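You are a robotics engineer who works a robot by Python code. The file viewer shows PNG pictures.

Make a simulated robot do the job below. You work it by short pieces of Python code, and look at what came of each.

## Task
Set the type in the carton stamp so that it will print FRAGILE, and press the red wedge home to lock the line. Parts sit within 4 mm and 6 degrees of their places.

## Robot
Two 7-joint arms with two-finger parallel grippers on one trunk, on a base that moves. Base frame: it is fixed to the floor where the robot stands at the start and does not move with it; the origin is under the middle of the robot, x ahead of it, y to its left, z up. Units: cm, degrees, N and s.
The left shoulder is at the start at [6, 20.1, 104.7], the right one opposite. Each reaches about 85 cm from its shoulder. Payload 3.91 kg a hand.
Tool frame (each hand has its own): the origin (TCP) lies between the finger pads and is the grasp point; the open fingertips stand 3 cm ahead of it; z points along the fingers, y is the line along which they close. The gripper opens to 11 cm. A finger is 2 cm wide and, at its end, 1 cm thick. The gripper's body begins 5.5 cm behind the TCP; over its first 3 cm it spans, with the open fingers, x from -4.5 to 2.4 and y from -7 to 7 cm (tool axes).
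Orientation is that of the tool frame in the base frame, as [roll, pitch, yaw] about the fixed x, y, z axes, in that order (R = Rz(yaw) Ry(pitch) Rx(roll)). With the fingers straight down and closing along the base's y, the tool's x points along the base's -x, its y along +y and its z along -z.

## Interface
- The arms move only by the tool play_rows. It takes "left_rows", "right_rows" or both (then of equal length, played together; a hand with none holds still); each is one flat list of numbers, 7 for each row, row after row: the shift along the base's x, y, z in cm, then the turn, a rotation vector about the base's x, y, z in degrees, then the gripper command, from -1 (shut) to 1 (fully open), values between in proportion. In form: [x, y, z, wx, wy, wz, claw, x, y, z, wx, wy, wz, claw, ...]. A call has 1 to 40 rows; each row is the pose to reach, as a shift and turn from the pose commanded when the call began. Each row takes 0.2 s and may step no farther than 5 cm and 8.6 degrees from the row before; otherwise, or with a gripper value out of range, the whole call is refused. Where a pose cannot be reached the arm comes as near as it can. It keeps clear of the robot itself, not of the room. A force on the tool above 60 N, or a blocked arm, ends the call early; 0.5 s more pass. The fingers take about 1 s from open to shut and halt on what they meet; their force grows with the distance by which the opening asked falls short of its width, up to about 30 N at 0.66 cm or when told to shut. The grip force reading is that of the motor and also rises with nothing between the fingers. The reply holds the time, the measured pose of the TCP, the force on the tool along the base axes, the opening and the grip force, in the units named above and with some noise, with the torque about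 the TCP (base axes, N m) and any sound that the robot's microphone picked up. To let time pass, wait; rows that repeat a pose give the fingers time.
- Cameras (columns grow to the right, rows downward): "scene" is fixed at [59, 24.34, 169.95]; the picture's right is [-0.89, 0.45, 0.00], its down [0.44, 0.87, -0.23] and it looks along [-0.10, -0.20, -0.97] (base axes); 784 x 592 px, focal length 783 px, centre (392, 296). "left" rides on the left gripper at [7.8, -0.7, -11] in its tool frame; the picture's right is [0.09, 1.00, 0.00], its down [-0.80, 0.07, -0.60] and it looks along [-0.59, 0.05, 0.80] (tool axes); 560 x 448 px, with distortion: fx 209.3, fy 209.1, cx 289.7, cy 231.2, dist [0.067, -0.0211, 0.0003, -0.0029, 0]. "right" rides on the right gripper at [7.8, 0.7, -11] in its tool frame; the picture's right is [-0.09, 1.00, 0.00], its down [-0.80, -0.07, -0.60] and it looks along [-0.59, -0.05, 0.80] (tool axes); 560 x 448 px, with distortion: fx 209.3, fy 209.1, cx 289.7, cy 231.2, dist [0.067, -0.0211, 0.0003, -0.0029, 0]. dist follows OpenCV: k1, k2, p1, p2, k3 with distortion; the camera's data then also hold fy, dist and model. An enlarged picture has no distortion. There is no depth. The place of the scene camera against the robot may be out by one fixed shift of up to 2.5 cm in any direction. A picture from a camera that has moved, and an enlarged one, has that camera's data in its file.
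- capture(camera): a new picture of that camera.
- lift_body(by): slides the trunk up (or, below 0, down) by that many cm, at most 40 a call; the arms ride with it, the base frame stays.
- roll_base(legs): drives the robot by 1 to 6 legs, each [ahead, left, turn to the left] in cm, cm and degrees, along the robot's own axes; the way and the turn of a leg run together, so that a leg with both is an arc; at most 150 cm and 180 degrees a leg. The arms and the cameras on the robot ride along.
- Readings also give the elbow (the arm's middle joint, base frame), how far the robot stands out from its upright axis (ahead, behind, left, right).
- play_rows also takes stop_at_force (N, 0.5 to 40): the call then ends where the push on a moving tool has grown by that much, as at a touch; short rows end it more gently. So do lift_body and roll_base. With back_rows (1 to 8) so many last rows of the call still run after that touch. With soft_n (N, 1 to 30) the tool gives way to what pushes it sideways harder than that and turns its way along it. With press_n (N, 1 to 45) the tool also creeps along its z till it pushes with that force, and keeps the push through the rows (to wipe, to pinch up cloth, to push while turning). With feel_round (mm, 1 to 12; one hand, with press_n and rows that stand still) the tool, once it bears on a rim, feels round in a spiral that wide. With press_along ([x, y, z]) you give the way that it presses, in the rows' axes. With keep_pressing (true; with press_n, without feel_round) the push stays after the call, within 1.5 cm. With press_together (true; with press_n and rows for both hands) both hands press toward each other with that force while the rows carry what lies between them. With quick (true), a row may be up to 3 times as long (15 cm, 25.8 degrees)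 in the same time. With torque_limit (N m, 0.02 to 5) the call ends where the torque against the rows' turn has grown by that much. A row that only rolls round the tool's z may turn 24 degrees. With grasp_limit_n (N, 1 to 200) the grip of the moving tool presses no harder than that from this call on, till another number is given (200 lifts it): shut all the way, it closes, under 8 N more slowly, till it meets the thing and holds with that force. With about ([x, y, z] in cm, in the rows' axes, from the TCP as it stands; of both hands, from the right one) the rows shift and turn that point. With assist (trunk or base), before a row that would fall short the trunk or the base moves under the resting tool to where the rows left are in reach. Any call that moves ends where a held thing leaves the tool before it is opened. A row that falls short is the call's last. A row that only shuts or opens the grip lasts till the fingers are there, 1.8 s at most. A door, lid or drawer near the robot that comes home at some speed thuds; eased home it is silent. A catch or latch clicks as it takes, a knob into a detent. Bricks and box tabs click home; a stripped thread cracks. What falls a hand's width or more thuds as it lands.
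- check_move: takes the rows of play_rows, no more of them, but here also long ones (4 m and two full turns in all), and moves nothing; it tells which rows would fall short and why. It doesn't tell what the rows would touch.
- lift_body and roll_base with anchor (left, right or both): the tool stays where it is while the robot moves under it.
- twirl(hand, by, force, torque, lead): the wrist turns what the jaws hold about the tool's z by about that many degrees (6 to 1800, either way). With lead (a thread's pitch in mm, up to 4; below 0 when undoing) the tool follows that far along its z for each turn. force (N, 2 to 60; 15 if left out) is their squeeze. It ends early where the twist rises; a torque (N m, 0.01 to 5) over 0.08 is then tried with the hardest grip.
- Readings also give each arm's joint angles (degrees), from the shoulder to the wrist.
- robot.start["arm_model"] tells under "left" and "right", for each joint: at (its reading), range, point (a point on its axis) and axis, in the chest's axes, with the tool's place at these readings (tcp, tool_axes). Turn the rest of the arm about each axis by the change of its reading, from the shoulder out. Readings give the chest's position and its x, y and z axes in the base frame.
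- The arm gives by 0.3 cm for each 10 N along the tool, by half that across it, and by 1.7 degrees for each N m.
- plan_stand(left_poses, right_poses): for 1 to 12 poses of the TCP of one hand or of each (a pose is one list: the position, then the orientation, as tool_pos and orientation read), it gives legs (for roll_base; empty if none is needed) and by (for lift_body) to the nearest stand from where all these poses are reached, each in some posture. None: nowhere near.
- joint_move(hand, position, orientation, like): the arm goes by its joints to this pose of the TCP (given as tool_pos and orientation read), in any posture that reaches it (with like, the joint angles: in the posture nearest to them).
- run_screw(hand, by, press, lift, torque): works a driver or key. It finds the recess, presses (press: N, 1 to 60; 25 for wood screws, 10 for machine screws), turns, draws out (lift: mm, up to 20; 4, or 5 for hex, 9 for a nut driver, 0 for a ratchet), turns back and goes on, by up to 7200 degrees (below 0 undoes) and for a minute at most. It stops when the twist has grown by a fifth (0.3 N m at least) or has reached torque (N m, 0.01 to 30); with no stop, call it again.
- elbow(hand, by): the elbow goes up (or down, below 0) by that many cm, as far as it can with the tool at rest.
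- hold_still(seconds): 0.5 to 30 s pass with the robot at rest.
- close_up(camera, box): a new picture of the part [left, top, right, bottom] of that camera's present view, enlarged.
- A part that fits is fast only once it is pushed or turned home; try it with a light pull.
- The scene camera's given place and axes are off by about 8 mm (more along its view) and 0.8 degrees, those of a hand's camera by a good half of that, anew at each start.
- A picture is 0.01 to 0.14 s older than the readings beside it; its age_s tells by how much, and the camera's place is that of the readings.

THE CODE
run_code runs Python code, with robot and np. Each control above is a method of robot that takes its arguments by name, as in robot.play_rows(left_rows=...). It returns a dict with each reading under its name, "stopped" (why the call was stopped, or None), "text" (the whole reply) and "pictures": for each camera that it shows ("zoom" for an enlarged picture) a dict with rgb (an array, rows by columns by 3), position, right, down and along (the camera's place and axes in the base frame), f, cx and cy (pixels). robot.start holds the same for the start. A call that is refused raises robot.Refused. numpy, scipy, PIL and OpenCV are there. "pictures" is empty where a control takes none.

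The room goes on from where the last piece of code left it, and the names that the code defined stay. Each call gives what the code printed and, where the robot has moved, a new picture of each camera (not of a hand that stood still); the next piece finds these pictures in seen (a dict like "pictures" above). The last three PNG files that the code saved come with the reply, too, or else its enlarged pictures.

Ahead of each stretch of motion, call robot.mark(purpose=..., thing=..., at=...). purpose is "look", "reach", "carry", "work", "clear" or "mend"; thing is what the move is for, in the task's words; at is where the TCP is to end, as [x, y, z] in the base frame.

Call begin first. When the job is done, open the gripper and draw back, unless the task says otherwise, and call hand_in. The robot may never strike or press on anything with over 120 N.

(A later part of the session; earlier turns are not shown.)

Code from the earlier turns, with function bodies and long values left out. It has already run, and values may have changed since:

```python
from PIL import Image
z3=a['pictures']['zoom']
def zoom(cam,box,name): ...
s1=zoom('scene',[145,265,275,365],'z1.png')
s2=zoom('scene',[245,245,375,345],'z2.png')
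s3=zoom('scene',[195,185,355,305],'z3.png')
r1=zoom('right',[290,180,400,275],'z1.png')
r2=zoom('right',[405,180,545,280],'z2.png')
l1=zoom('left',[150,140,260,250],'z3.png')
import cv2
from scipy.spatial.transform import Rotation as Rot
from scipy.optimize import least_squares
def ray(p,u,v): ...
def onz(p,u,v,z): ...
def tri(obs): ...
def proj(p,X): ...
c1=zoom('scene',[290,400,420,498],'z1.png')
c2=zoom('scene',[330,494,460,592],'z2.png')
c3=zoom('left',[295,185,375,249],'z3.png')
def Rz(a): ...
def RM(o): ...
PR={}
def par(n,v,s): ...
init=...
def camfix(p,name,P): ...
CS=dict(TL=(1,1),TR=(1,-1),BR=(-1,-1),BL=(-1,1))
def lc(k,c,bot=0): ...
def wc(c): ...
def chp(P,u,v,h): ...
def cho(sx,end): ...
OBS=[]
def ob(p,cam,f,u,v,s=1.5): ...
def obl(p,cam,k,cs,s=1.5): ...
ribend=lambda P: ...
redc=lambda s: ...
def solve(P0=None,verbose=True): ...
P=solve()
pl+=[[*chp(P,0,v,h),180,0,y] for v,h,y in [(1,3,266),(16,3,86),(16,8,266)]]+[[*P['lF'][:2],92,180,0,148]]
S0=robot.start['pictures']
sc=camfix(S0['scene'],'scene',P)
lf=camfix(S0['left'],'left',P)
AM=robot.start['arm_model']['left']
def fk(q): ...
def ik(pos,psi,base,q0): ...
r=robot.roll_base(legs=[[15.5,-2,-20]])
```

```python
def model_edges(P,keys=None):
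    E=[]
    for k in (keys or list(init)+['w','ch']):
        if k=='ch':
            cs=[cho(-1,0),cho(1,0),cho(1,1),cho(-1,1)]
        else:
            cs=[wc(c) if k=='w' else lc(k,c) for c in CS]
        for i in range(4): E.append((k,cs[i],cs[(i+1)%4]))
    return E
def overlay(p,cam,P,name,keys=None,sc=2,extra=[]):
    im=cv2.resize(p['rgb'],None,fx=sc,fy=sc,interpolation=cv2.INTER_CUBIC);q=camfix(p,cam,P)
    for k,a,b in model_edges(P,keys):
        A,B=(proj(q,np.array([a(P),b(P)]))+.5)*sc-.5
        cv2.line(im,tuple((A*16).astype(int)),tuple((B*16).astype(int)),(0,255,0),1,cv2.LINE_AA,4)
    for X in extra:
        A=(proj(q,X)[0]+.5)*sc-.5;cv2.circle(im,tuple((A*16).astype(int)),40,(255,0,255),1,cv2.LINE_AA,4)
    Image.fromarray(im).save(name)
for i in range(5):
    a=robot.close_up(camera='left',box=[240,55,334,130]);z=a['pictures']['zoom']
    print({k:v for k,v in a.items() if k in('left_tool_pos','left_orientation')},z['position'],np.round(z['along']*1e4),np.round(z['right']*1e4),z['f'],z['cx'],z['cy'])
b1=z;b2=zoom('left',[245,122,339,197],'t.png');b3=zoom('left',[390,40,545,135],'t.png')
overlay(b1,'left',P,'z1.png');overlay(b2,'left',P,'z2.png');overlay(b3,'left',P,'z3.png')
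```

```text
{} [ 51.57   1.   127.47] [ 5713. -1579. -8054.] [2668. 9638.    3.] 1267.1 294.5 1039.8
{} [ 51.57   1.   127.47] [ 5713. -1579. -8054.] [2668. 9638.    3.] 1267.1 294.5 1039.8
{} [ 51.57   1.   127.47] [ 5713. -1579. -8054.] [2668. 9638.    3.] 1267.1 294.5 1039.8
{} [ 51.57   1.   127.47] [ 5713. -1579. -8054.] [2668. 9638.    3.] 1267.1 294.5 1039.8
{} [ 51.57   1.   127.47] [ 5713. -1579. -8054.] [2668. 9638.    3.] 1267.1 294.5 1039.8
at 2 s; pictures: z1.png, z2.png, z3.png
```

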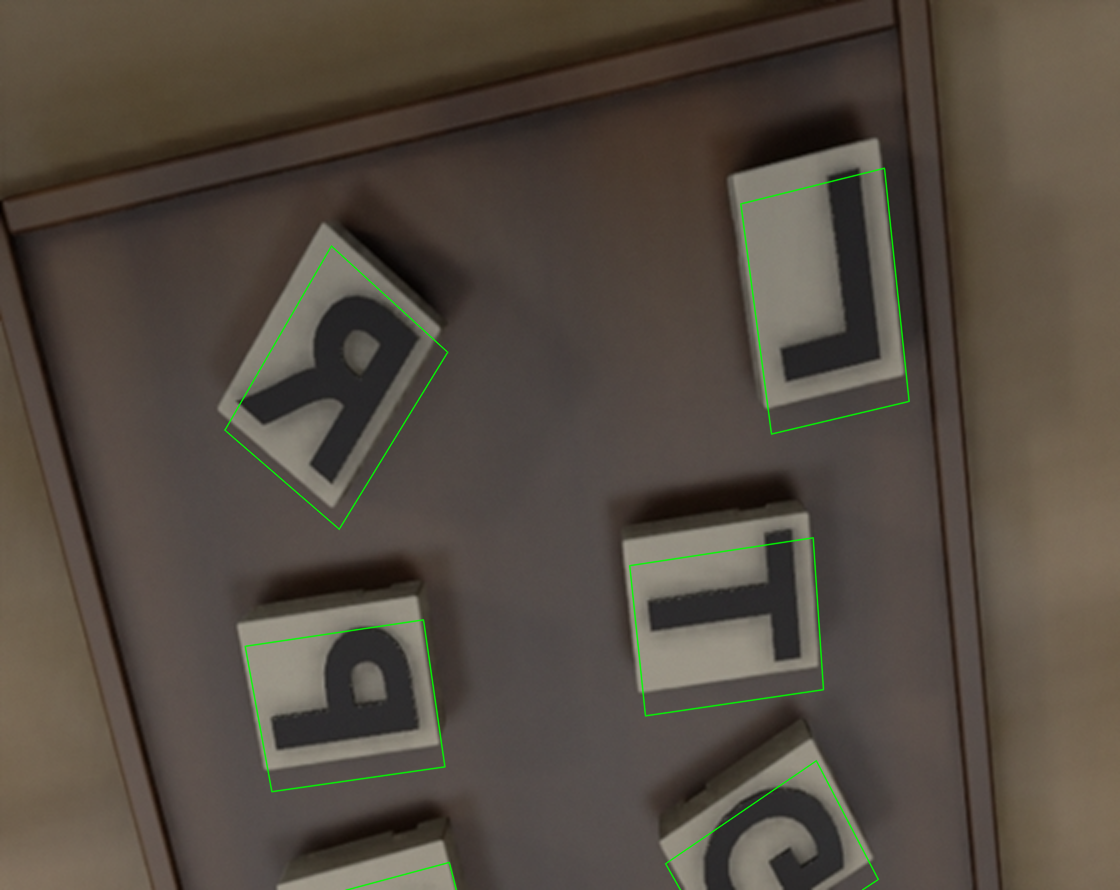

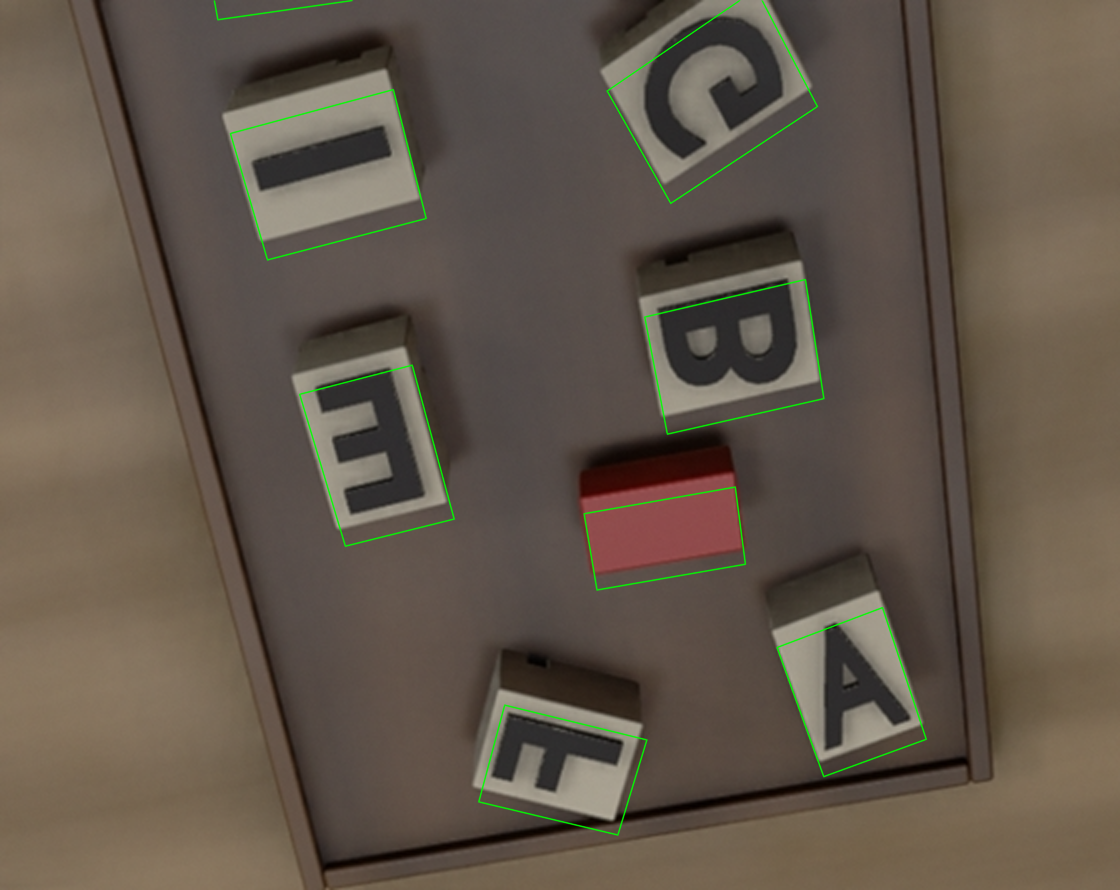

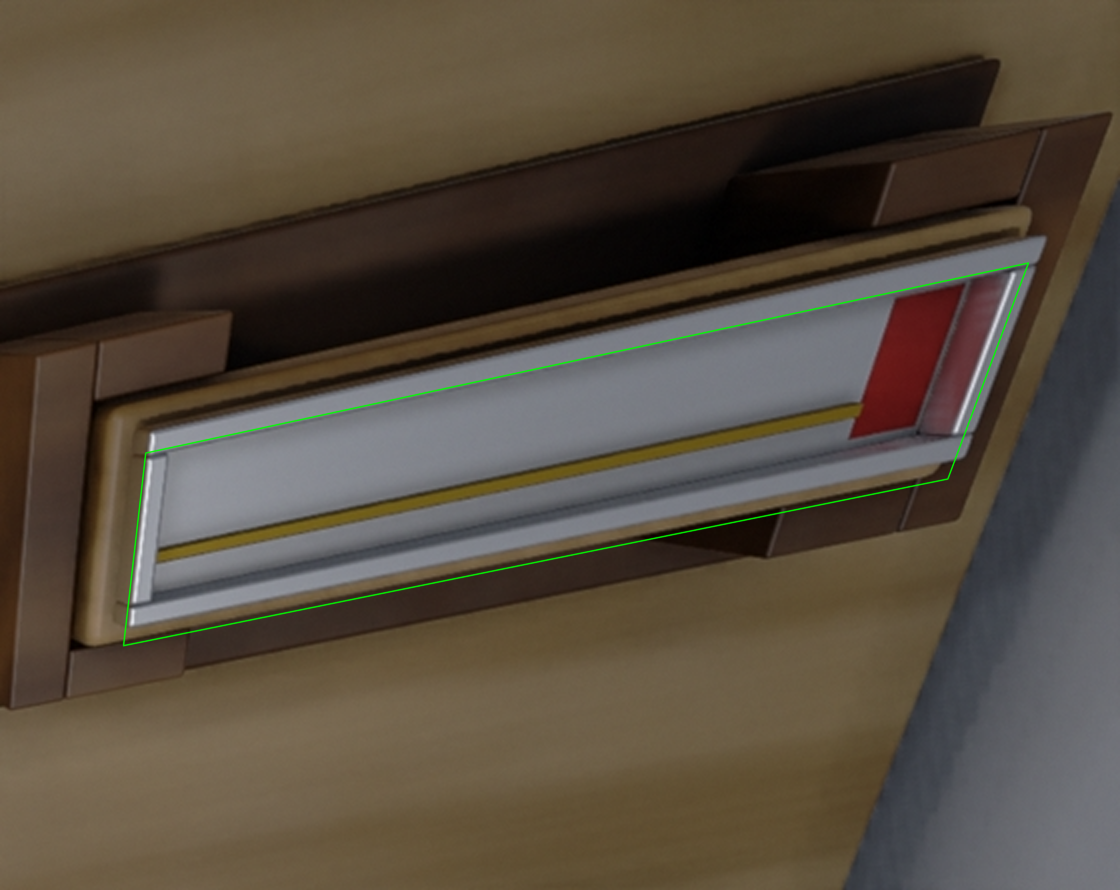

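```python
from scipy.ndimage import map_coordinates, gaussian_filter
def camfix(p,name,P):
    e=P[name];A=np.stack([p['right'],p['down'],p['along']],1)
    U,_,V=np.linalg.svd(A);A=U@V
    A2=A@Rot.from_rotvec(e[3:],degrees=True).as_matrix();pos=p['position']+A@e[:3]
    v=p.get('view')
    if v in P:
        w=P[v];A2=Rot.from_rotvec(w[3:],degrees=True).as_matrix()@A2;pos=pos+w[:3]
    q=dict(p);q['position']=pos;q['right'],q['down'],q['along']=A2.T
    return q
def view(n,ps,s=[.04,.04,.04,.07,.07,.07]):
    par(n,[0]*6,s)
    for p in ps: p['view']=n
view('v0',[z3,l1,c3],[.3,.3,.05,.1,.1,.3]);view('v0r',[r1,r2],[.3,.3,.05,.1,.1,.3]);view('v1',[b1,b2,b3])
def refine_quad(p,cs,rng=4,chan=None):
    im=p['rgb'].astype(float);g=im.mean(2) if chan is None else im@np.array(chan,float)
    g=gaussian_filter(g,0.8);cs=np.array(cs,float);c=cs.mean(0);Ls=[]
    for i in range(4):
        a,b=cs[i],cs[(i+1)%4];d=(b-a)/np.linalg.norm(b-a);n=np.array([d[1],-d[0]])
        if n@(a-c)<0:n=-n
        ts=np.arange(-rng,rng+.01,.25);pts=[]
        for s in np.linspace(.1,.9,25):
            m=a+(b-a)*s;xy=m+ts[:,None]*n
            if xy.min()<1 or xy[:,0].max()>g.shape[1]-2 or xy[:,1].max()>g.shape[0]-2: continue
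            gr=-np.gradient(map_coordinates(g,[xy[:,1],xy[:,0]],order=3,prefilter=False));j=gr.argmax()
            if 0<j<len(ts)-1: pts.append(xy[j])
        if len(pts)<10: Ls.append(None);continue
        vx,vy,x0,y0=cv2.fitLine(np.array(pts,np.float32),cv2.DIST_HUBER,0.5,.01,.01).ravel()
        Ls.append(np.array([vy,-vx,-(vy*x0-vx*y0)]))
    out=[]
    for i in range(4):
        if Ls[i-1] is None or Ls[i] is None: out.append(None);continue
        h=np.cross(Ls[i-1],Ls[i]);out.append((float(h[0]/h[2]),float(h[1]/h[2])))
    return out
def quad(p,cam,k,P): return proj(camfix(p,cam,P),np.array([(wc(c) if k=='w' else lc(k,c))(P) for c in CS]))
def auto(p,cam,k,shift=(0,0),rng=5,s=1.0):
    cs=refine_quad(p,quad(p,cam,k,P)+shift,rng)
    if all(cs): cs=refine_quad(p,cs,2.5)
    obl(p,cam,k,cs,s);return cs
# replace hand-read scene corners by edge-fitted ones
OBS[:]=OBS[44:]
for p,ks in [(s1,'FABw'),(s2,'GTL'),(s3,'EIPR')]:
    for k in ks: auto(p,'scene',k,rng=4,s=0.8)
for k in 'RLTP': auto(b1,'left',k,(-3.5,-12))
for k in 'IEBwFA': auto(b2,'left',k,(-3,-9))
h=lambda u,v:((u+.5)/2-.5,(v+.5)/2-.5)
ob(b3,'left',cho(-1,0),*h(149,433));ob(b3,'left',cho(1,0),*h(129,626));ob(b3,'left',cho(-1,1),*h(1047,236));ob(b3,'left',cho(1,1),*h(968,456))
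ob(b3,'left',ribend,*h(862,409));ob(b3,'left',redc(1),*h(849,439));ob(b3,'left',redc(-1),*h(896,298))
P=solve(P)
```

```text
scene [ 1.17  0.82  1.24 -0.19 -0.09  0.12] +- [0.39 0.48 0.65 0.21 0.16 0.22]
left [-0.05  0.29 -0.5  -0.15 -0.23 -0.17] +- [0.26 0.29 0.34 0.16 0.19 0.2 ]
right [ 0.06 -0.29  0.37  0.24 -0.39 -0.18] +- [0.25 0.29 0.32 0.24 0.24 0.23]
dim [2.19 2.98 2.1 ] +- [0.03 0.04 0.05]
zt [80.66] +- [0.64]
lF [  72.27   -4.51 -120.03] +- [0.51 0.29 0.32]
lA [ 72.2    1.51 186.61] +- [0.51 0.3  0.31]
lB [ 65.2    0.7  -92.74] +- [0.44 0.29 0.31]
lG [ 60.81   1.27 -73.24] +- [0.41 0.28 0.33]
lT [57.04  1.41 82.15] +- [0.38 0.28 0.31]
lL [ 53.22   3.88 176.37] +- [0.36 0.29 0.32]
lE [ 65.19  -6.23 178.56] +- [0.44 0.28 0.34]
lI [60.24 -5.54 88.58] +- [0.4  0.28 0.34]
lP [56.48 -4.96 82.22] +- [0.37 0.27 0.34]
lR [ 52.33  -3.73 127.  ] +- [0.35 0.27 0.33]
w [68.21 -1.34 84.48 80.57] +- [0.47 0.29 0.34 0.64]
wd [1.46 2.9 ] +- [0.02 0.04]
ch [60.7  19.62 -4.49 85.32] +- [0.42 0.4  0.24 0.59]
cd [ 3.07 17.35  0.47  0.87] +- [0.11 0.23 0.05 0.08]
rib [ 0.71 15.61  0.3 ] +- [0.03 0.2  0.07]
red [15.83  1.34] +- [0.2  0.02]
v0 [-0.1  -0.25  0.02  0.    0.01  0.02] +- [0.22 0.21 0.05 0.09 0.09 0.13]
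v0r [-0.06  0.07 -0.01 -0.04  0.03 -0.05] +- [0.27 0.25 0.05 0.1  0.1  0.25]
v1 [ 0.    0.   -0.   -0.02 -0.01 -0.  ] +- [0.04 0.04 0.04 0.07 0.07 0.07]
rms 0.6589780542636056 worst [(np.int64(40), (357, 386), array([-3.4 , -1.17])), (np.int64(36), (372, 128), array([-3.39,  0.4 ])), (np.int64(8), (226, 74), array([0.98, 3.06])), (np.int64(105), (362.6299133300781, 87.52257537841797), array([ 2.91, -0.55]))]
at 2 s; pictures: none, as the robot has not moved
```

```python
last=r
def cur(): return np.array(last['left_tool_pos'],float),RM(last['left_orientation'])
def yaw(): return last['left_orientation'][2]%360
claw=lambda o: float(np.clip(o/5.5-1,-1,1))
G=[1.0]
def show(r): print('t',r['time'],'pos',r['left_tool_pos'],r['left_orientation'],'F',r['left_ft_force'],'T',r['left_wrist_torque'],'open',r['left_opening'],r['left_grasp_force'],'q',r['left_joint angles'],'elbow',r['left_elbow'],'stopped',r['stopped'],{k:v for k,v in r.items() if 'sound' in k or 'mean' in k or 'hear' in k})
def play(rows,**kw):
    global last
    last=robot.play_rows(left_rows=[float(x) for x in np.ravel(rows)],**kw);G[0]=float(np.array(rows)[-1][6]);show(last);return last
def plan(target,psi,via=[],g=None,step=3.5,rstep=8.0,tw=(0,1),gw=(0,1),nmin=2,blend=3.0,start=None):
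    """rounded polyline; turn and fingers run over the path fractions tw and gw"""
    p0,R0=cur() if start is None else start
    y0=np.degrees(np.arctan2(R0[1,0],R0[0,0]))%360
    W=[p0]+[np.array(v,float) for v in via]+[np.array(target,float)];pts=[W[0]]
    for i in range(1,len(W)-1):
        a,b,c=W[i-1:i+2];la,lb=np.linalg.norm(a-b),np.linalg.norm(c-b)
        A=b+(a-b)/la*min(blend,la*.5);C=b+(c-b)/lb*min(blend,lb*.5)
        pts+=[(1-t)**2*A+2*t*(1-t)*b+t*t*C for t in np.linspace(0,1,15)]
    pts=np.array(pts+[W[-1]]);s=np.r_[0,np.cumsum(np.linalg.norm(np.diff(pts,axis=0),axis=1)+1e-9)];L=s[-1]
    u=np.linspace(0,1,1001);X=np.stack([np.interp(u*L,s,pts[:,i]) for i in range(3)],1)
    def ramp(w):
        t=np.clip((u-w[0])/(w[1]-w[0]),0,1)
        if w==(0,1): return t
        v=np.minimum(1,np.minimum(t,1-t)/.15);c=np.cumsum(v);return c/c[-1]
    f=ramp(tw);dy=psi-y0
    cost=np.r_[0,np.cumsum(np.maximum(L/1000/step,np.abs(np.diff(f)*dy)/rstep)+1e-9)]
    n=max(nmin,int(np.ceil(cost[-1])))
    while True:
        k=np.arange(n)+.5;v=np.minimum(1,np.minimum(k+.2,n-k)/2.0)
        if cost[-1]*v.max()/v.sum()<=1.0: break
        n+=1
    uu=np.interp(np.cumsum(v)/v.sum()*cost[-1],cost,u)
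    tilt=Rot.from_matrix(RM([180,0,y0])@R0.T).as_rotvec();g1=G[0] if g is None else g;gf=ramp(gw);rows=[]
    for a in uu:
        ff=np.interp(a,u,f);Rr=Rot.from_euler('z',dy*ff,degrees=True)*Rot.from_rotvec(tilt*ff)
        rows.append([*(np.array([np.interp(a,u,X[:,i]) for i in range(3)])-p0),*Rr.as_rotvec(degrees=True),G[0]+(g1-G[0])*np.interp(a,u,gf)])
    return np.array(rows)
x,y,t=P['lF']
robot.mark(purpose='reach',thing='type F',at=[float(x),float(y),82.7])
rows=plan([x,y,88.5],150,via=[[x-.5,y,94]],g=claw(4.0),gw=(0,.7));print(len(rows))
r=play(rows)
```

```text
11
t 4.5 pos [72.2, -4.31, 88.58] [179.7, -0.1, 149.9] F [-0.4, -0.8, 0.1] T [0.03, -0.01, 0.0] open 4.05 0.1 q [-4.0, 44.5, -3.4, 85.2, -22.7, 53.0, 6.1] elbow [51.69, 10.03, 127.7] stopped None {}
at 4 s; pictures: scene, left
```

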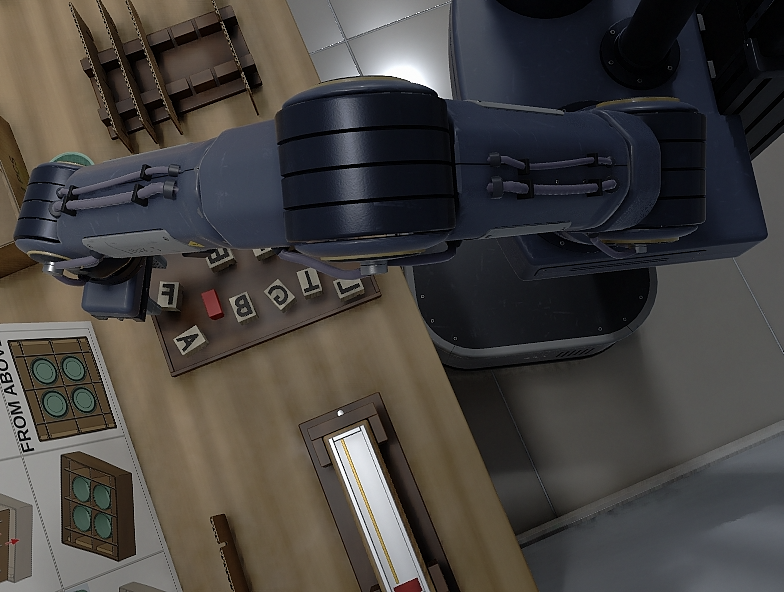

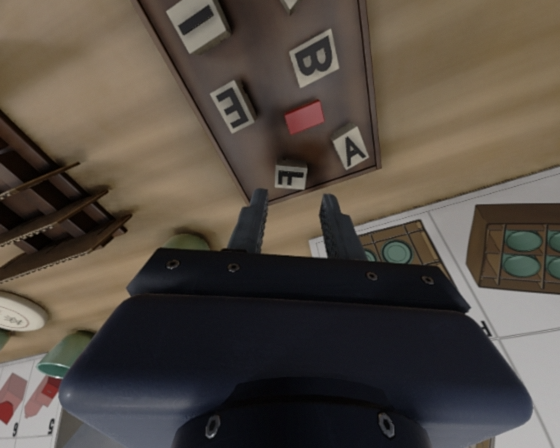

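```python
def rawpx(p,X):
    d=np.atleast_2d(X)-p['position'];c=np.stack([d@p['right'],d@p['down'],d@p['along']],1)
    K=np.array([[p['f'],0,p['cx']],[0,p['fy'],p['cy']],[0,0,1]])
    return cv2.projectPoints(c,np.zeros(3),np.zeros(3),K,np.array(p['dist']))[0].reshape(-1,2)
def zoomat(X,w=100):
    u,v=rawpx(camfix(seen['left'],'left',P),X)[0];hh=w*.8
    l=float(np.clip(u-w/2,0,560-w));t=float(np.clip(v-hh/2,0,448-hh))
    return robot.close_up(camera='left',box=[int(l),int(t),int(l)+w,int(t+hh)])['pictures']['zoom']
Z2={k:zoomat([*P['w' if k=='w' else 'l'+k][:2],P['zt'][0]]) for k in 'FABEIw'}
f2=zoom('left',[240,150,360,246],'t.png')
overlay(f2,'left',P,'z1.png');overlay(Z2['B'],'left',P,'z2.png');overlay(Z2['w'],'left',P,'z3.png')
print(f2['position'],seen['left']['position'],cur()[0]+cur()[1]@np.array([7.8,-.7,-11]))
```

```text
[65.13 -1.25 99.55] [65.13 -1.25 99.55] [65.09 -1.06 99.59]
at 4 s; pictures: z1.png, z2.png, z3.png
```

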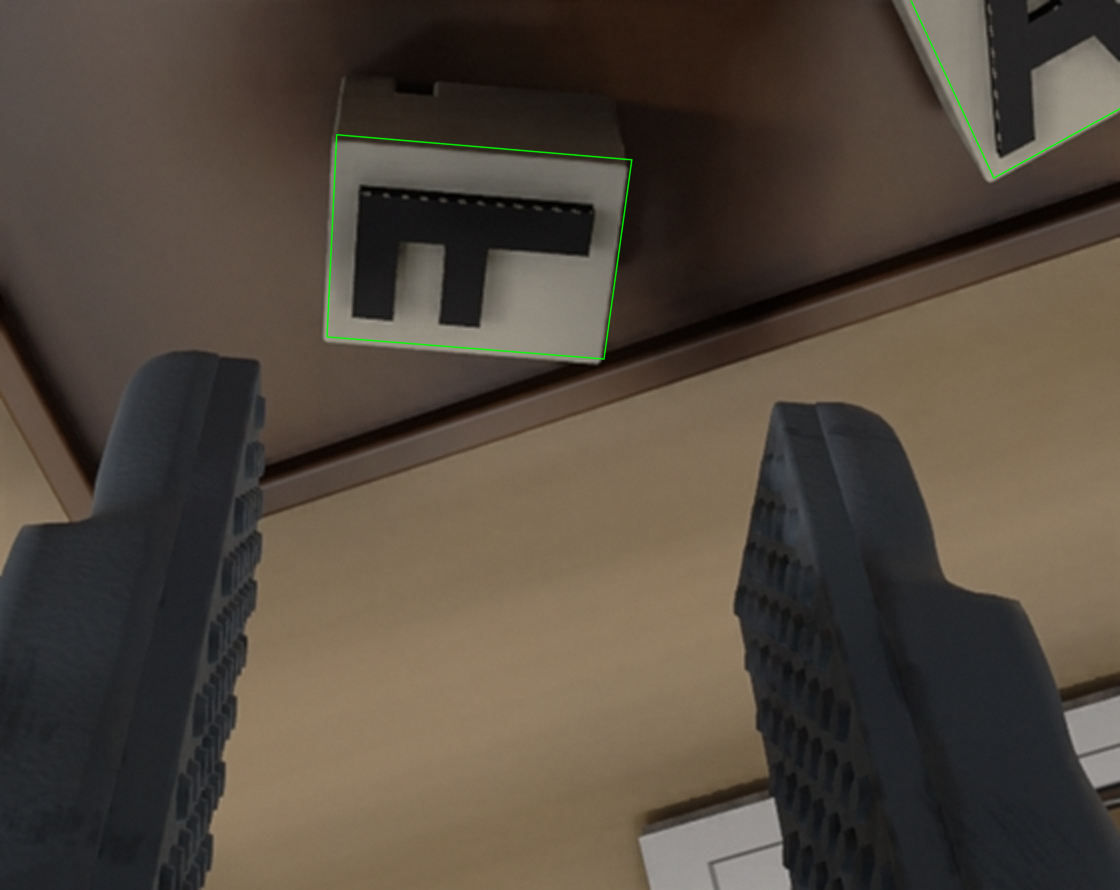

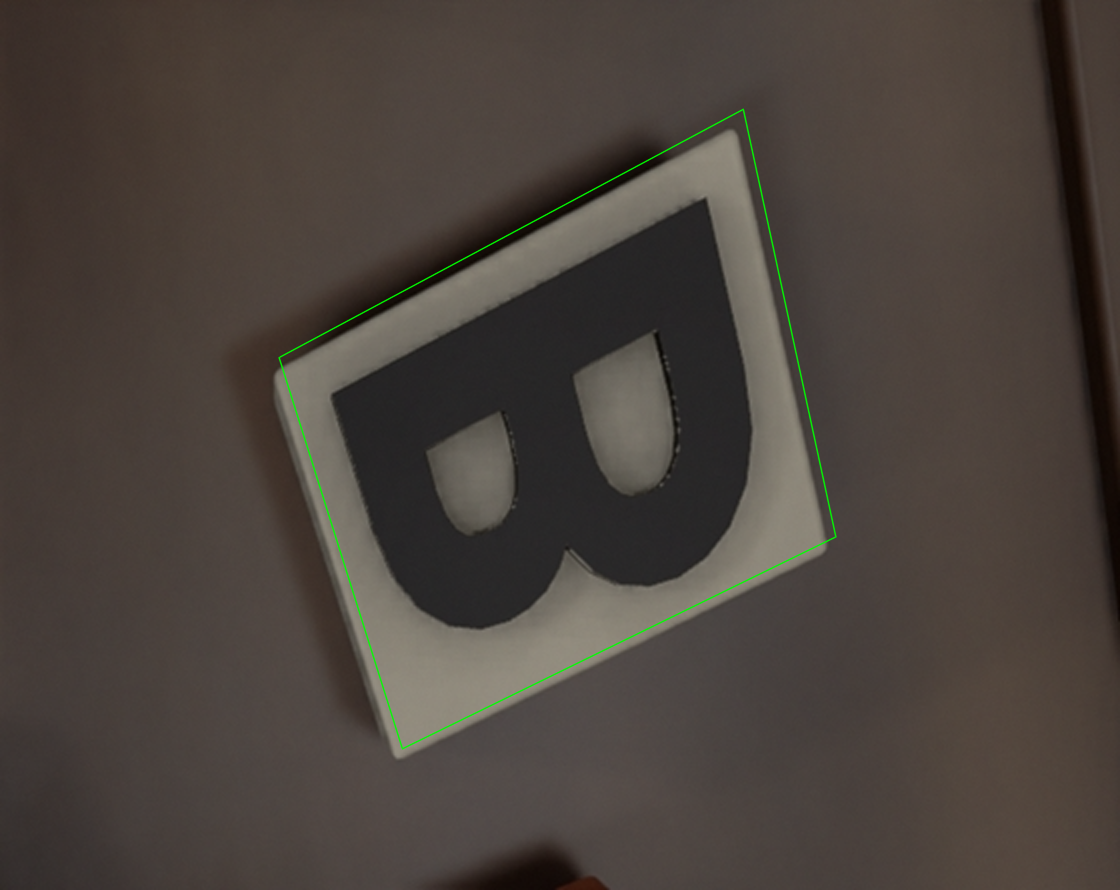

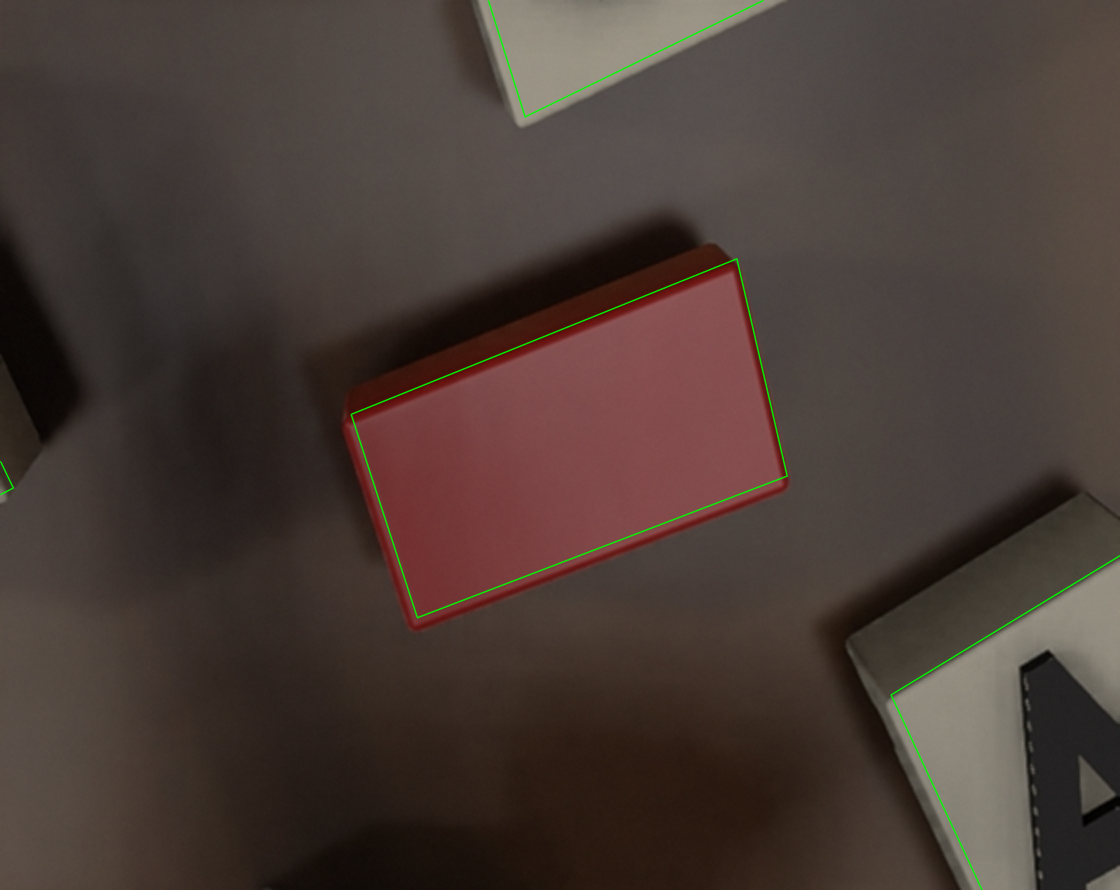

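```python
view('v2',list(Z2.values()))
for k in 'FABEI': print(k,np.round([c for c in auto(Z2[k],'left',k,(-3,5),rng=9,s=1.5) if c]).tolist())
# nominal mount from readings
def camA(p):
    A=np.stack([p['right'],p['down'],p['along']],1);U,_,V=np.linalg.svd(A);return U@V
pairs=[(robot.start,S0['left']),({'left_tool_pos':[59.11,-1.0,116.5],'left_orientation':[-179.9,-0.2,159.5]},b1),(last,f2)]
for rd,p in pairs:
    R=RM(rd['left_orientation']);print(R.T@(p['position']-rd['left_tool_pos']),np.round((R.T@camA(p)).T*1e4).tolist())
ca,sa=np.cos(np.radians(5.05)),np.sin(np.radians(5.05));sb=0.5955;cb=np.sqrt(1-sb*sb)
MA=np.array([[sa,ca,0],[-cb*ca,cb*sa,-sb],[-sb*ca,sb*sa,cb]]).T;MP=np.array([7.8,-.7,-11.])
def intool(p):
    q={k:p[k] for k in('f','cx','cy','rgb')};q['position']=MP;q['right'],q['down'],q['along']=MA.T;return q
def toolpose(p):
    R=camA(p)@MA.T;return p['position']-R@MP,R
par('tip',[1.0,0.03,3.0],[.1,.05,.05])
tip=lambda sx,sy,o:(lambda P:np.array([sx*P['tip'][0],sy*(o/2+P['tip'][1]),P['tip'][2]]))
tf2,tl1,tc3=intool(f2),intool(l1),intool(c3)
ob(tf2,'left',tip(1,-1,4.02),*h(260,360));ob(tf2,'left',tip(1,1,4.02),*h(775,404));ob(tf2,'left',tip(-1,1,4.02),*h(737,600),4)
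ob(tl1,'left',tip(1,-1,11),340,183,2);ob(tc3,'left',tip(1,1,11),502,86,2);ob(tc3,'left',tip(-1,1,11),458,228,4)
P=solve(P)
for rd,p in pairs:
    a,R=toolpose(p);print(a,Rot.from_matrix(R).as_euler('xyz',degrees=True),rd['left_tool_pos'],rd['left_orientation'])
print(last['pictures'].keys())
```

```text
F [[193.0, 276.0], [198.0, 155.0], [376.0, 170.0], [359.0, 290.0]]
A [[173.0, 185.0], [314.0, 100.0], [381.0, 272.0], [256.0, 340.0]]
B [[197.0, 380.0], [136.0, 186.0], [367.0, 62.0], [413.0, 275.0]]
E [[151.0, 150.0], [287.0, 72.0], [397.0, 301.0], [270.0, 365.0]]
I [[446.0, 165.0], [242.0, 296.0]]
[  7.76  -0.81 -11.08] [[876.0, 9962.0, 2.0], [-8001.0, 704.0, -5957.0], [-5934.0, 520.0, 8032.0]]
[  7.8   -0.79 -10.94] [[876.0, 9962.0, -17.0], [-8003.0, 694.0, -5956.0], [-5932.0, 536.0, 8033.0]]
[  7.67  -0.84 -10.96] [[873.0, 9962.0, -11.0], [-8013.0, 696.0, -5943.0], [-5919.0, 528.0, 8043.0]]
scene [ 1.32  0.56  1.09 -0.17 -0.08  0.18] +- [0.23 0.3  0.18 0.18 0.15 0.14]
left [-0.27  0.2  -0.78 -0.15 -0.29 -0.13] +- [0.04 0.05 0.12 0.11 0.12 0.13]
right [-0.02 -0.33  0.16  0.25 -0.4  -0.16] +- [0.23 0.26 0.22 0.23 0.22 0.21]
dim [2.19 2.99 2.09] +- [0.01 0.01 0.04]
zt [80.78] +- [0.13]
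lF [  72.01   -4.69 -120.1 ] +- [0.08 0.05 0.24]
lA [ 71.95   1.33 186.73] +- [0.08 0.05 0.24]
lB [ 64.94   0.53 -92.81] +- [0.07 0.05 0.21]
lG [ 60.54   1.11 -73.3 ] +- [0.07 0.05 0.28]
lT [56.77  1.25 82.09] +- [0.07 0.06 0.26]
lL [ 52.95   3.72 176.3 ] +- [0.07 0.06 0.26]
lE [ 64.92  -6.41 178.47] +- [0.07 0.05 0.24]
lI [59.96 -5.71 88.52] +- [0.07 0.06 0.25]
lP [56.21 -5.13 82.16] +- [0.07 0.06 0.29]
lR [ 52.05  -3.89 126.94] +- [0.07 0.06 0.28]
w [67.95 -1.51 84.42 80.69] +- [0.08 0.05 0.29 0.15]
wd [1.46 2.91] +- [0.01 0.02]
ch [60.46 19.47 -4.55 85.44] +- [0.09 0.08 0.15 0.15]
cd [ 3.07 17.36  0.47  0.87] +- [0.11 0.12 0.05 0.08]
rib [ 0.71 15.62  0.3 ] +- [0.02 0.07 0.07]
red [15.84  1.35] +- [0.07 0.02]
v0 [-0.15 -0.13  0.01  0.01  0.02  0.03] +- [0.12 0.14 0.05 0.09 0.09 0.11]
v0r [-0.18 -0.01 -0.01 -0.04  0.03 -0.07] +- [0.26 0.23 0.05 0.1  0.1  0.24]
v1 [ 0.01  0.   -0.01 -0.01 -0.02  0.01] +- [0.04 0.04 0.04 0.06 0.06 0.06]
v2 [-0.   -0.    0.   -0.01  0.   -0.  ] +- [0.04 0.04 0.04 0.07 0.07 0.06]
tip [0.95 0.11 3.  ] +- [0.02 0.03 0.05]
rms 0.670223166541722 worst [(np.int64(152), (173.1990966796875, 184.7460479736328), array([ 3.98, -1.98])), (np.int64(40), (357, 386), array([-3.44, -1.19])), (np.int64(36), (372, 128), array([-3.35,  0.4 ])), (np.int64(8), (226, 74), array([0.99, 2.98]))]
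[ 40.34  18.95 116.51] [-179.99   -0.09  179.97] [40.3, 19.07, 116.43] [-180.0, -0.1, -180.0]
[ 59.08  -1.07 116.44] [-180.     -0.2   159.48] [59.11, -1.0, 116.5] [-179.9, -0.2, 159.5]
[72.23 -4.48 88.53] [179.65  -0.19 149.86] [72.2, -4.31, 88.58] [179.7, -0.1, 149.9]
dict_keys([])
at 4 s; pictures: none, as the robot has not moved
```

```python
def cur():
    p=robot.capture(camera='left')['pictures']['left'];seen['left']=p;return toolpose(p)
def where():
    p,R=cur();e=Rot.from_matrix(R).as_euler('xyz',degrees=True);print('cam-derived',p,e%360);return p,R
x,y,t=P['lF'];GD=0.9
zg=P['zt'][0]+3-GD
r=play(plan([x,y,zg],(t+270)%360,step=2.0))
where()
f3=zoom('left',[240,165,350,253],'t.png')
overlay(f3,'left',P,'z1.png')
```

```text
t 6.5 pos [71.97, -4.47, 82.84] [-179.6, 0.3, 150.0] F [0.3, 0.5, 0.6] T [0.01, 0.0, 0.0] open 4.05 0.0 q [-2.2, 50.2, -4.3, 86.5, -23.4, 45.3, 6.7] elbow [53.85, 9.1, 125.38] stopped None {}
cam-derived [71.99 -4.6  82.98] [180.33   0.23 149.94]
at 7 s; pictures: scene, left, t.png, z1.png
```

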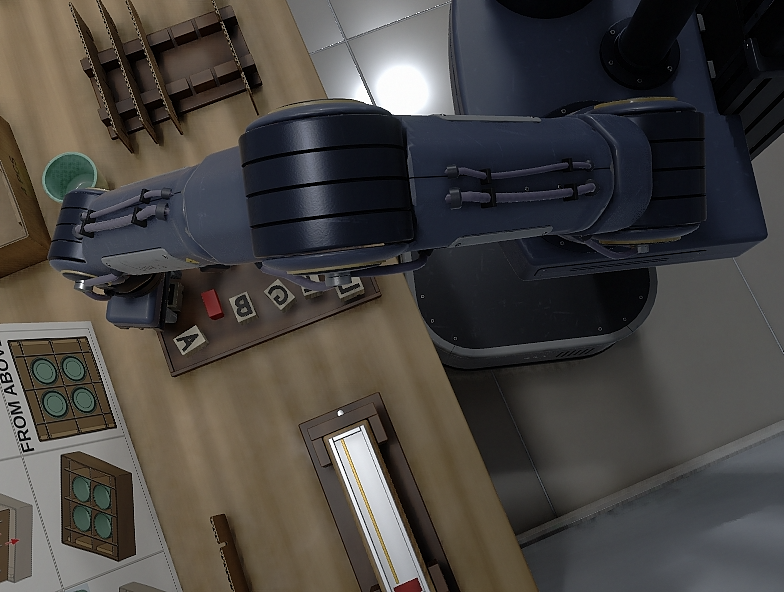

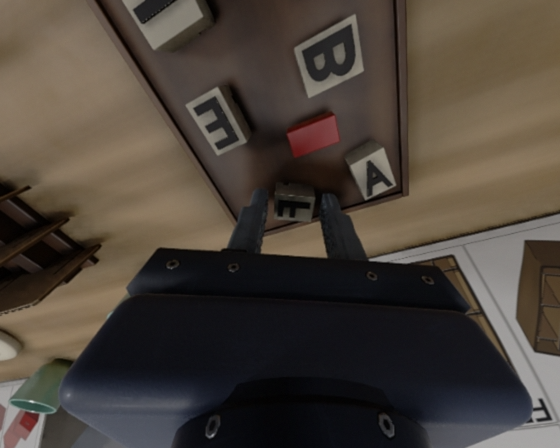

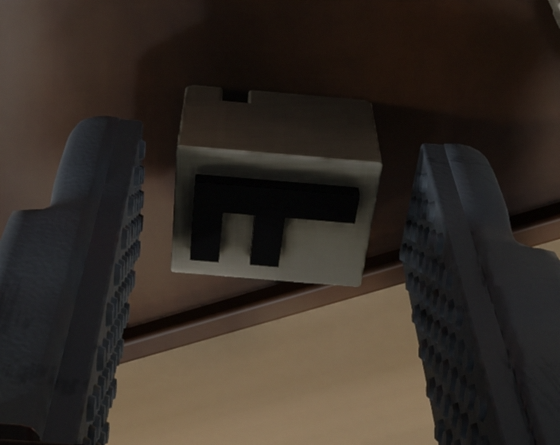

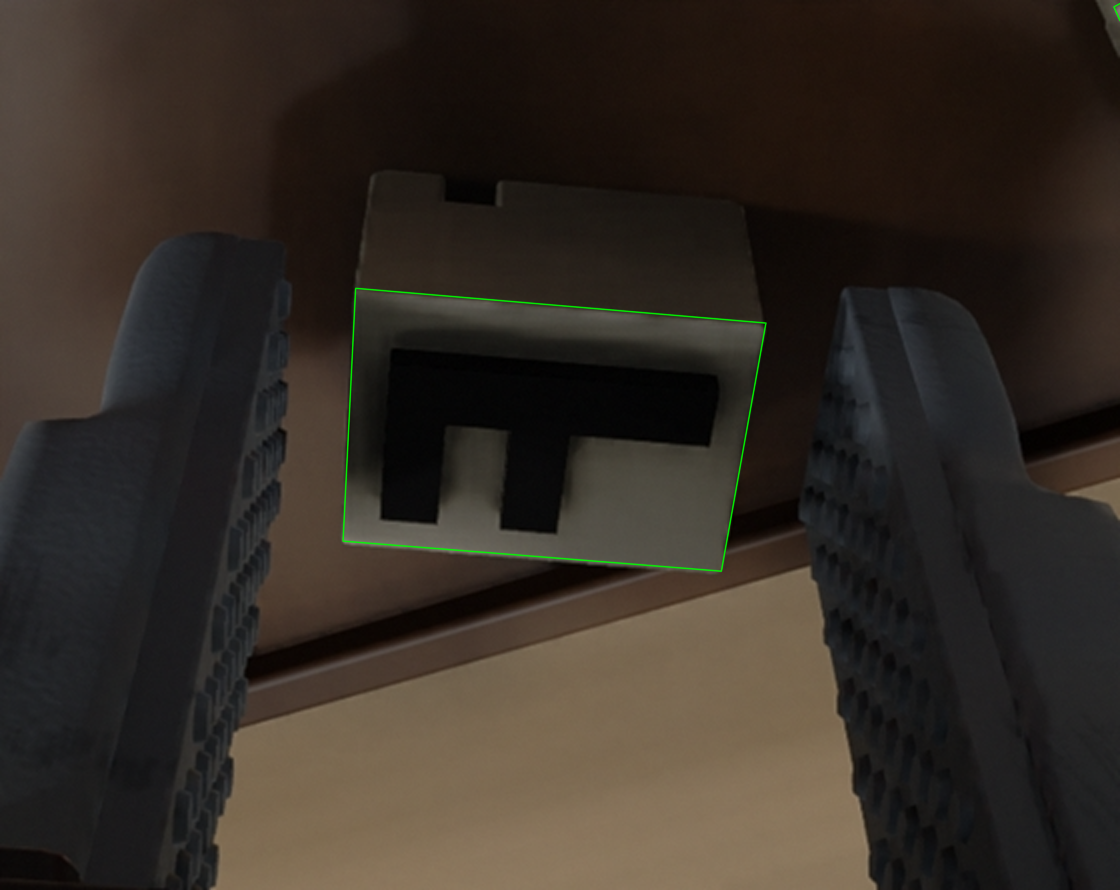

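```python
Z3={k:zoomat([*P['w' if k=='w' else 'l'+k][:2],P['zt'][0]],120) for k in 'ABE'}
view('v3',list(Z3.values())+[f3])
for k in 'ABE': auto(Z3[k],'left',k,rng=6,s=1.5)
auto(f3,'left','F',rng=4,s=1.5)
ob(f3,'left',lc('F','TR',1),*h(372,170));ob(f3,'left',lc('F','BR',1),*h(744,201))
P=solve(P,False)
for n in ['left','dim','zt','lF','ch','cd','v2','v3','tip']: print(n,P[n])
x,y,t=P['lF'];zg=P['zt'][0]+3-GD
rows=plan([x,y,zg],(t+270)%360,step=2.0)
e=rows[-1].copy();e[6]=-1
r=play([e,e,e,e,e],grasp_limit_n=20)
where()
f4=zoom('left',[240,165,350,253],'t.png')
```

```text
rms 0.6479981303250415 worst [(np.int64(152), (173.1990966796875, 184.7460479736328), array([ 4.02, -1.98])), (np.int64(40), (357, 386), array([-3.42, -1.2 ])), (np.int64(36), (372, 128), array([-3.35,  0.4 ])), (np.int64(8), (226, 74), array([0.99, 2.98]))]
left [-0.26  0.2  -0.78 -0.16 -0.3  -0.14]
dim [2.19 2.99 2.1 ]
zt [80.8]
lF [  72.02   -4.69 -120.08]
ch [60.47 19.46 -4.55 85.45]
cd [ 3.07 17.36  0.47  0.87]
v2 [ 0.   -0.    0.01 -0.01 -0.   -0.01]
v3 [-0.    0.   -0.01 -0.01  0.01  0.02]
tip [0.95 0.11 3.  ]
t 7.7 pos [71.94, -4.73, 82.9] [179.8, 0.1, 150.1] F [0.4, -0.6, 0.8] T [0.03, -0.02, 0.03] open 2.92 17.7 q [-2.8, 50.6, -4.6, 86.1, -23.6, 45.6, 7.4] elbow [53.88, 8.87, 125.27] stopped None {'left_mean force': [-0.38, 0.11, 0.28], 'right_mean force': [-0.04, -0.41, 0.1]}
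cam-derived [71.87 -4.68 82.88] [179.92 359.97 150.1 ]
at 8 s; pictures: scene, left, t.png
```

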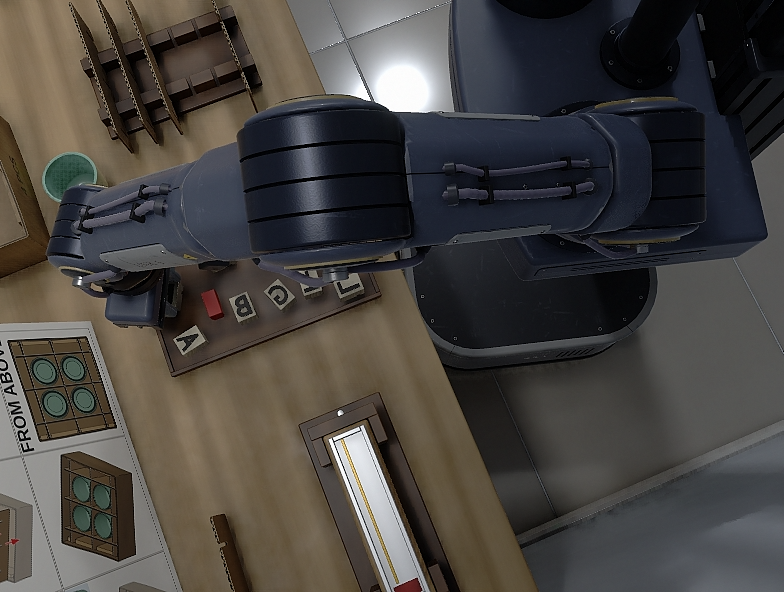

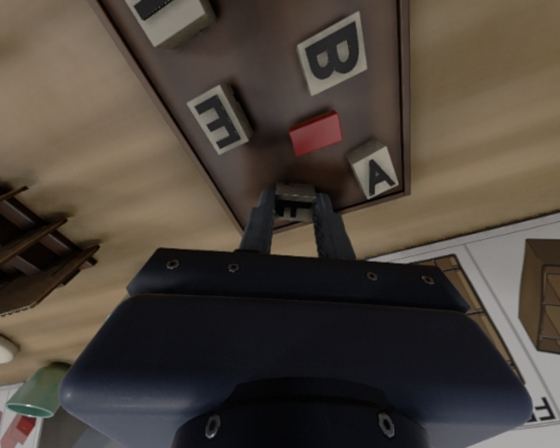

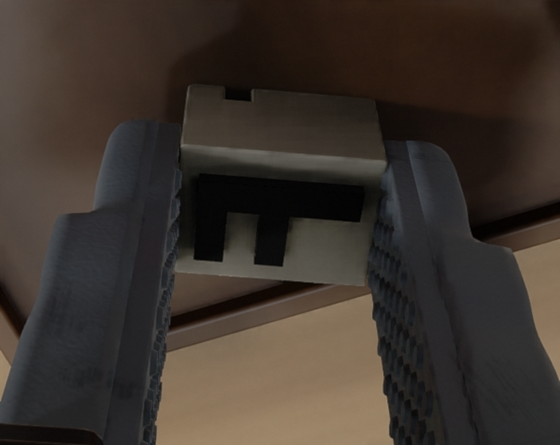

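```python
T=chp(P,0,1.3,4.2+1.3);psi=270+P['ch'][2]
robot.mark(purpose='carry',thing='type F',at=[float(a) for a in chp(P,0,1.15,3.3)])
p,_=cur()
rows=plan(T,psi,via=[[p[0],p[1],89],[T[0]+1,T[1]-3,94.5]],tw=(.08,.95));print(len(rows))
r=play(rows);where()
d1=zoom('left',[230,130,360,234],'t.png');overlay(d1,'left',P,'z1.png',keys=['ch'])
```

```text
19
t 11.9 pos [60.6, 20.84, 90.87] [179.9, 0.1, -94.6] F [0.3, -0.4, -0.3] T [0.03, -0.01, -0.01] open 2.92 17.0 q [-2.8, 17.1, -38.3, 115.2, -9.6, 40.5, 79.4] elbow [40.07, 18.83, 134.99] stopped None {}
cam-derived [60.51 20.66 90.92] [179.97 359.9  265.32]
at 12 s; pictures: scene, left, t.png, z1.png
```

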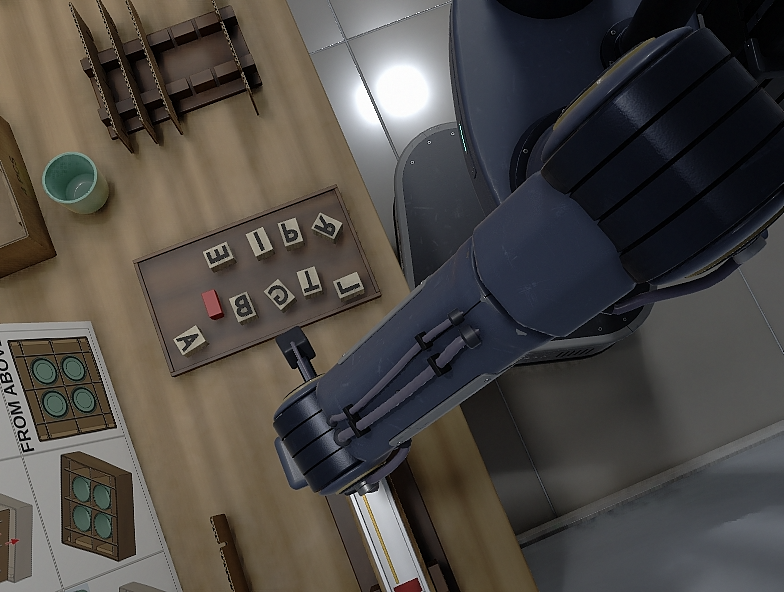

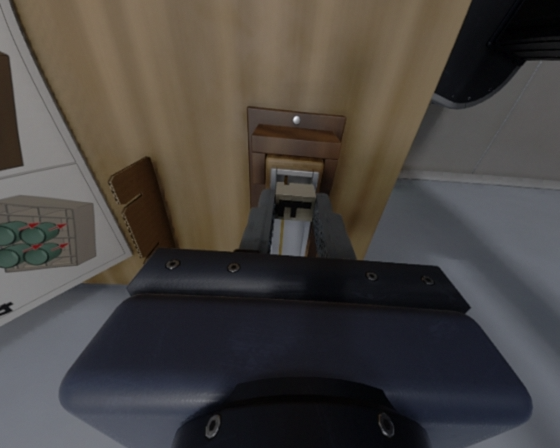

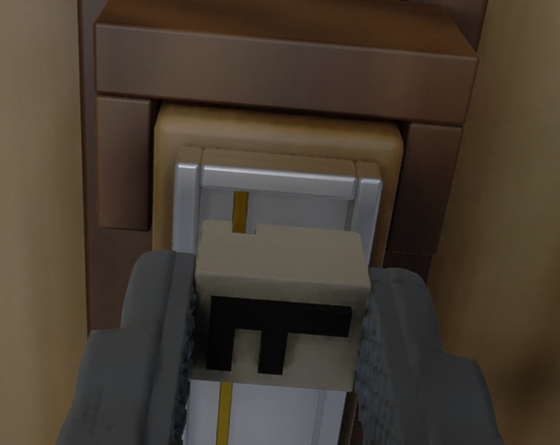

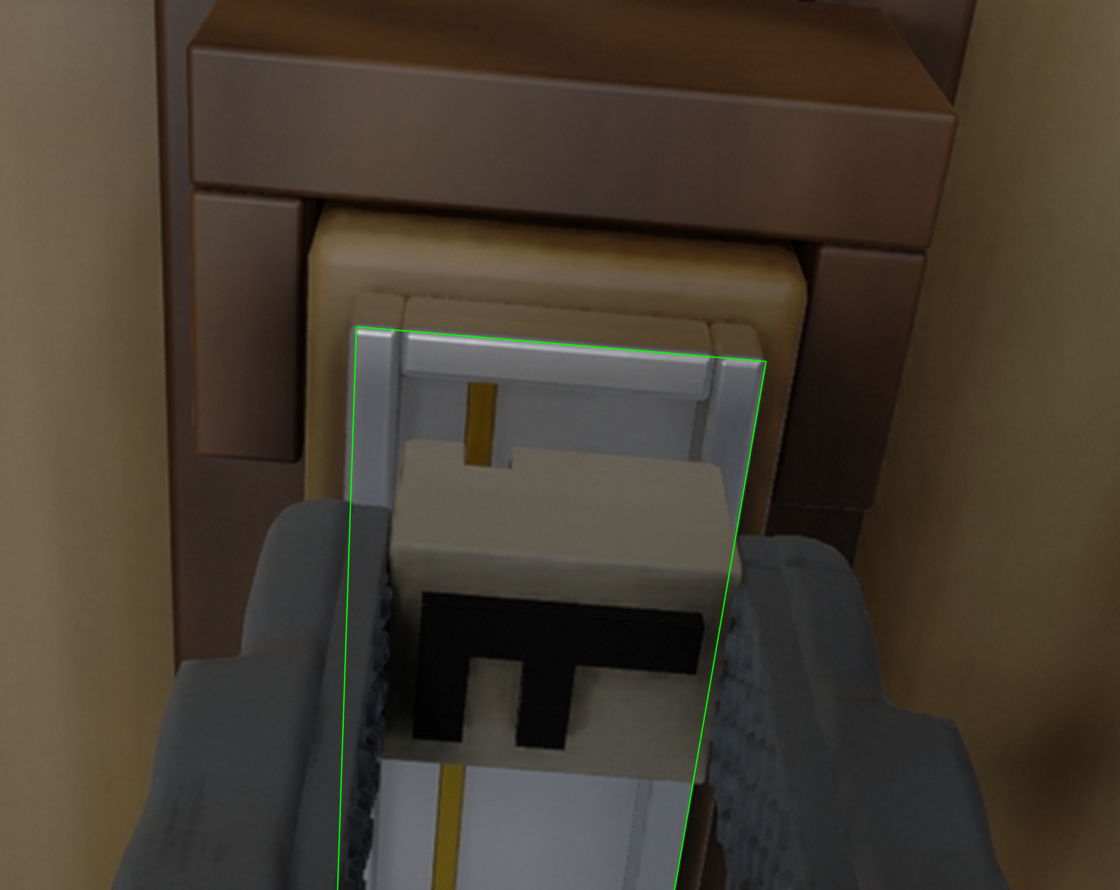

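```python
def zq(box): return robot.close_up(camera='left',box=box)['pictures']['zoom']
BOX=[245,160,345,260]
d2=zq(BOX);print(d2['rgb'].shape,d2['f'])
def toch(X):
    x,y,t,z=P['ch'];return (np.array(X)-[x,y,z])@Rz(t)
def ribpts(p,step=12):
    im=p['rgb'].astype(float);s=gaussian_filter((im[...,0]-im[...,2])/(im.sum(2)+20),0.7);out=[]
    q=camfix(p,'left',P);zr=P['ch'][3]-P['cd'][3]+P['rib'][2]
    for v in range(2,im.shape[0]-2,step):
        m=np.where(s[v]>0.33)[0]
        m=[u for u in m if abs(toch(onz(q,u,v,zr))[0]-.75)<.45 and -0.2<toch(onz(q,u,v,zr))[1]<16]
        if len(m)>=4: out.append((v,*toch(onz(q,min(m)-.5,v,zr))[:2],toch(onz(q,max(m)+.5,v,zr))[0]))
    return np.array(out)
print(ribpts(d2))
def boxpts(c,R,dim):
    W,L,H=dim;return np.array([c+R@np.array([a*L/2,b*W/2,-k*H]) for k in(0,1) for a,b in CS.values()])
def draw(p,cam,name,segs,sc=2,gain=1.4):
    im=cv2.resize(np.clip(p['rgb']*gain,0,255).astype(np.uint8),None,fx=sc,fy=sc,interpolation=cv2.INTER_CUBIC);q=camfix(p,cam,P)
    for a,b,col in segs:
        A,B=(proj(q,np.array([a,b]))+.5)*sc-.5
        cv2.line(im,tuple((A*16).astype(int)),tuple((B*16).astype(int)),col,1,cv2.LINE_AA,4)
    Image.fromarray(im).save(name)
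def boxsegs(B,col=(255,0,255)): return [(B[i],B[j],col) for i,j in [(0,1),(1,2),(2,3),(3,0),(4,5),(5,6),(6,7),(7,4),(0,4),(1,5),(2,6),(3,7)]]
draw(d2,'left','z1.png',[])
```

```text
(445, 560, 3) 936.5
[[ 74.     0.85   0.39   0.61]
 [ 86.     0.85   0.64   0.61]
 [ 98.     0.83   0.89   0.61]
 [266.     0.82   4.97   0.66]
 [278.     0.83   5.3    0.64]
 [290.     0.83   5.64   0.64]
 [302.     0.83   5.98   0.64]
 [314.     0.83   6.33   0.64]
 [326.     0.81   6.69   0.65]
 [338.     0.81   7.05   0.65]
 [350.     0.82   7.43   0.65]
 [362.     0.82   7.8    0.65]
 [374.     0.82   8.19   0.65]
 [386.     0.82   8.59   0.65]
 [398.     0.83   8.99   0.65]
 [410.     0.83   9.4    0.65]]
at 12 s; pictures: z1.png
```

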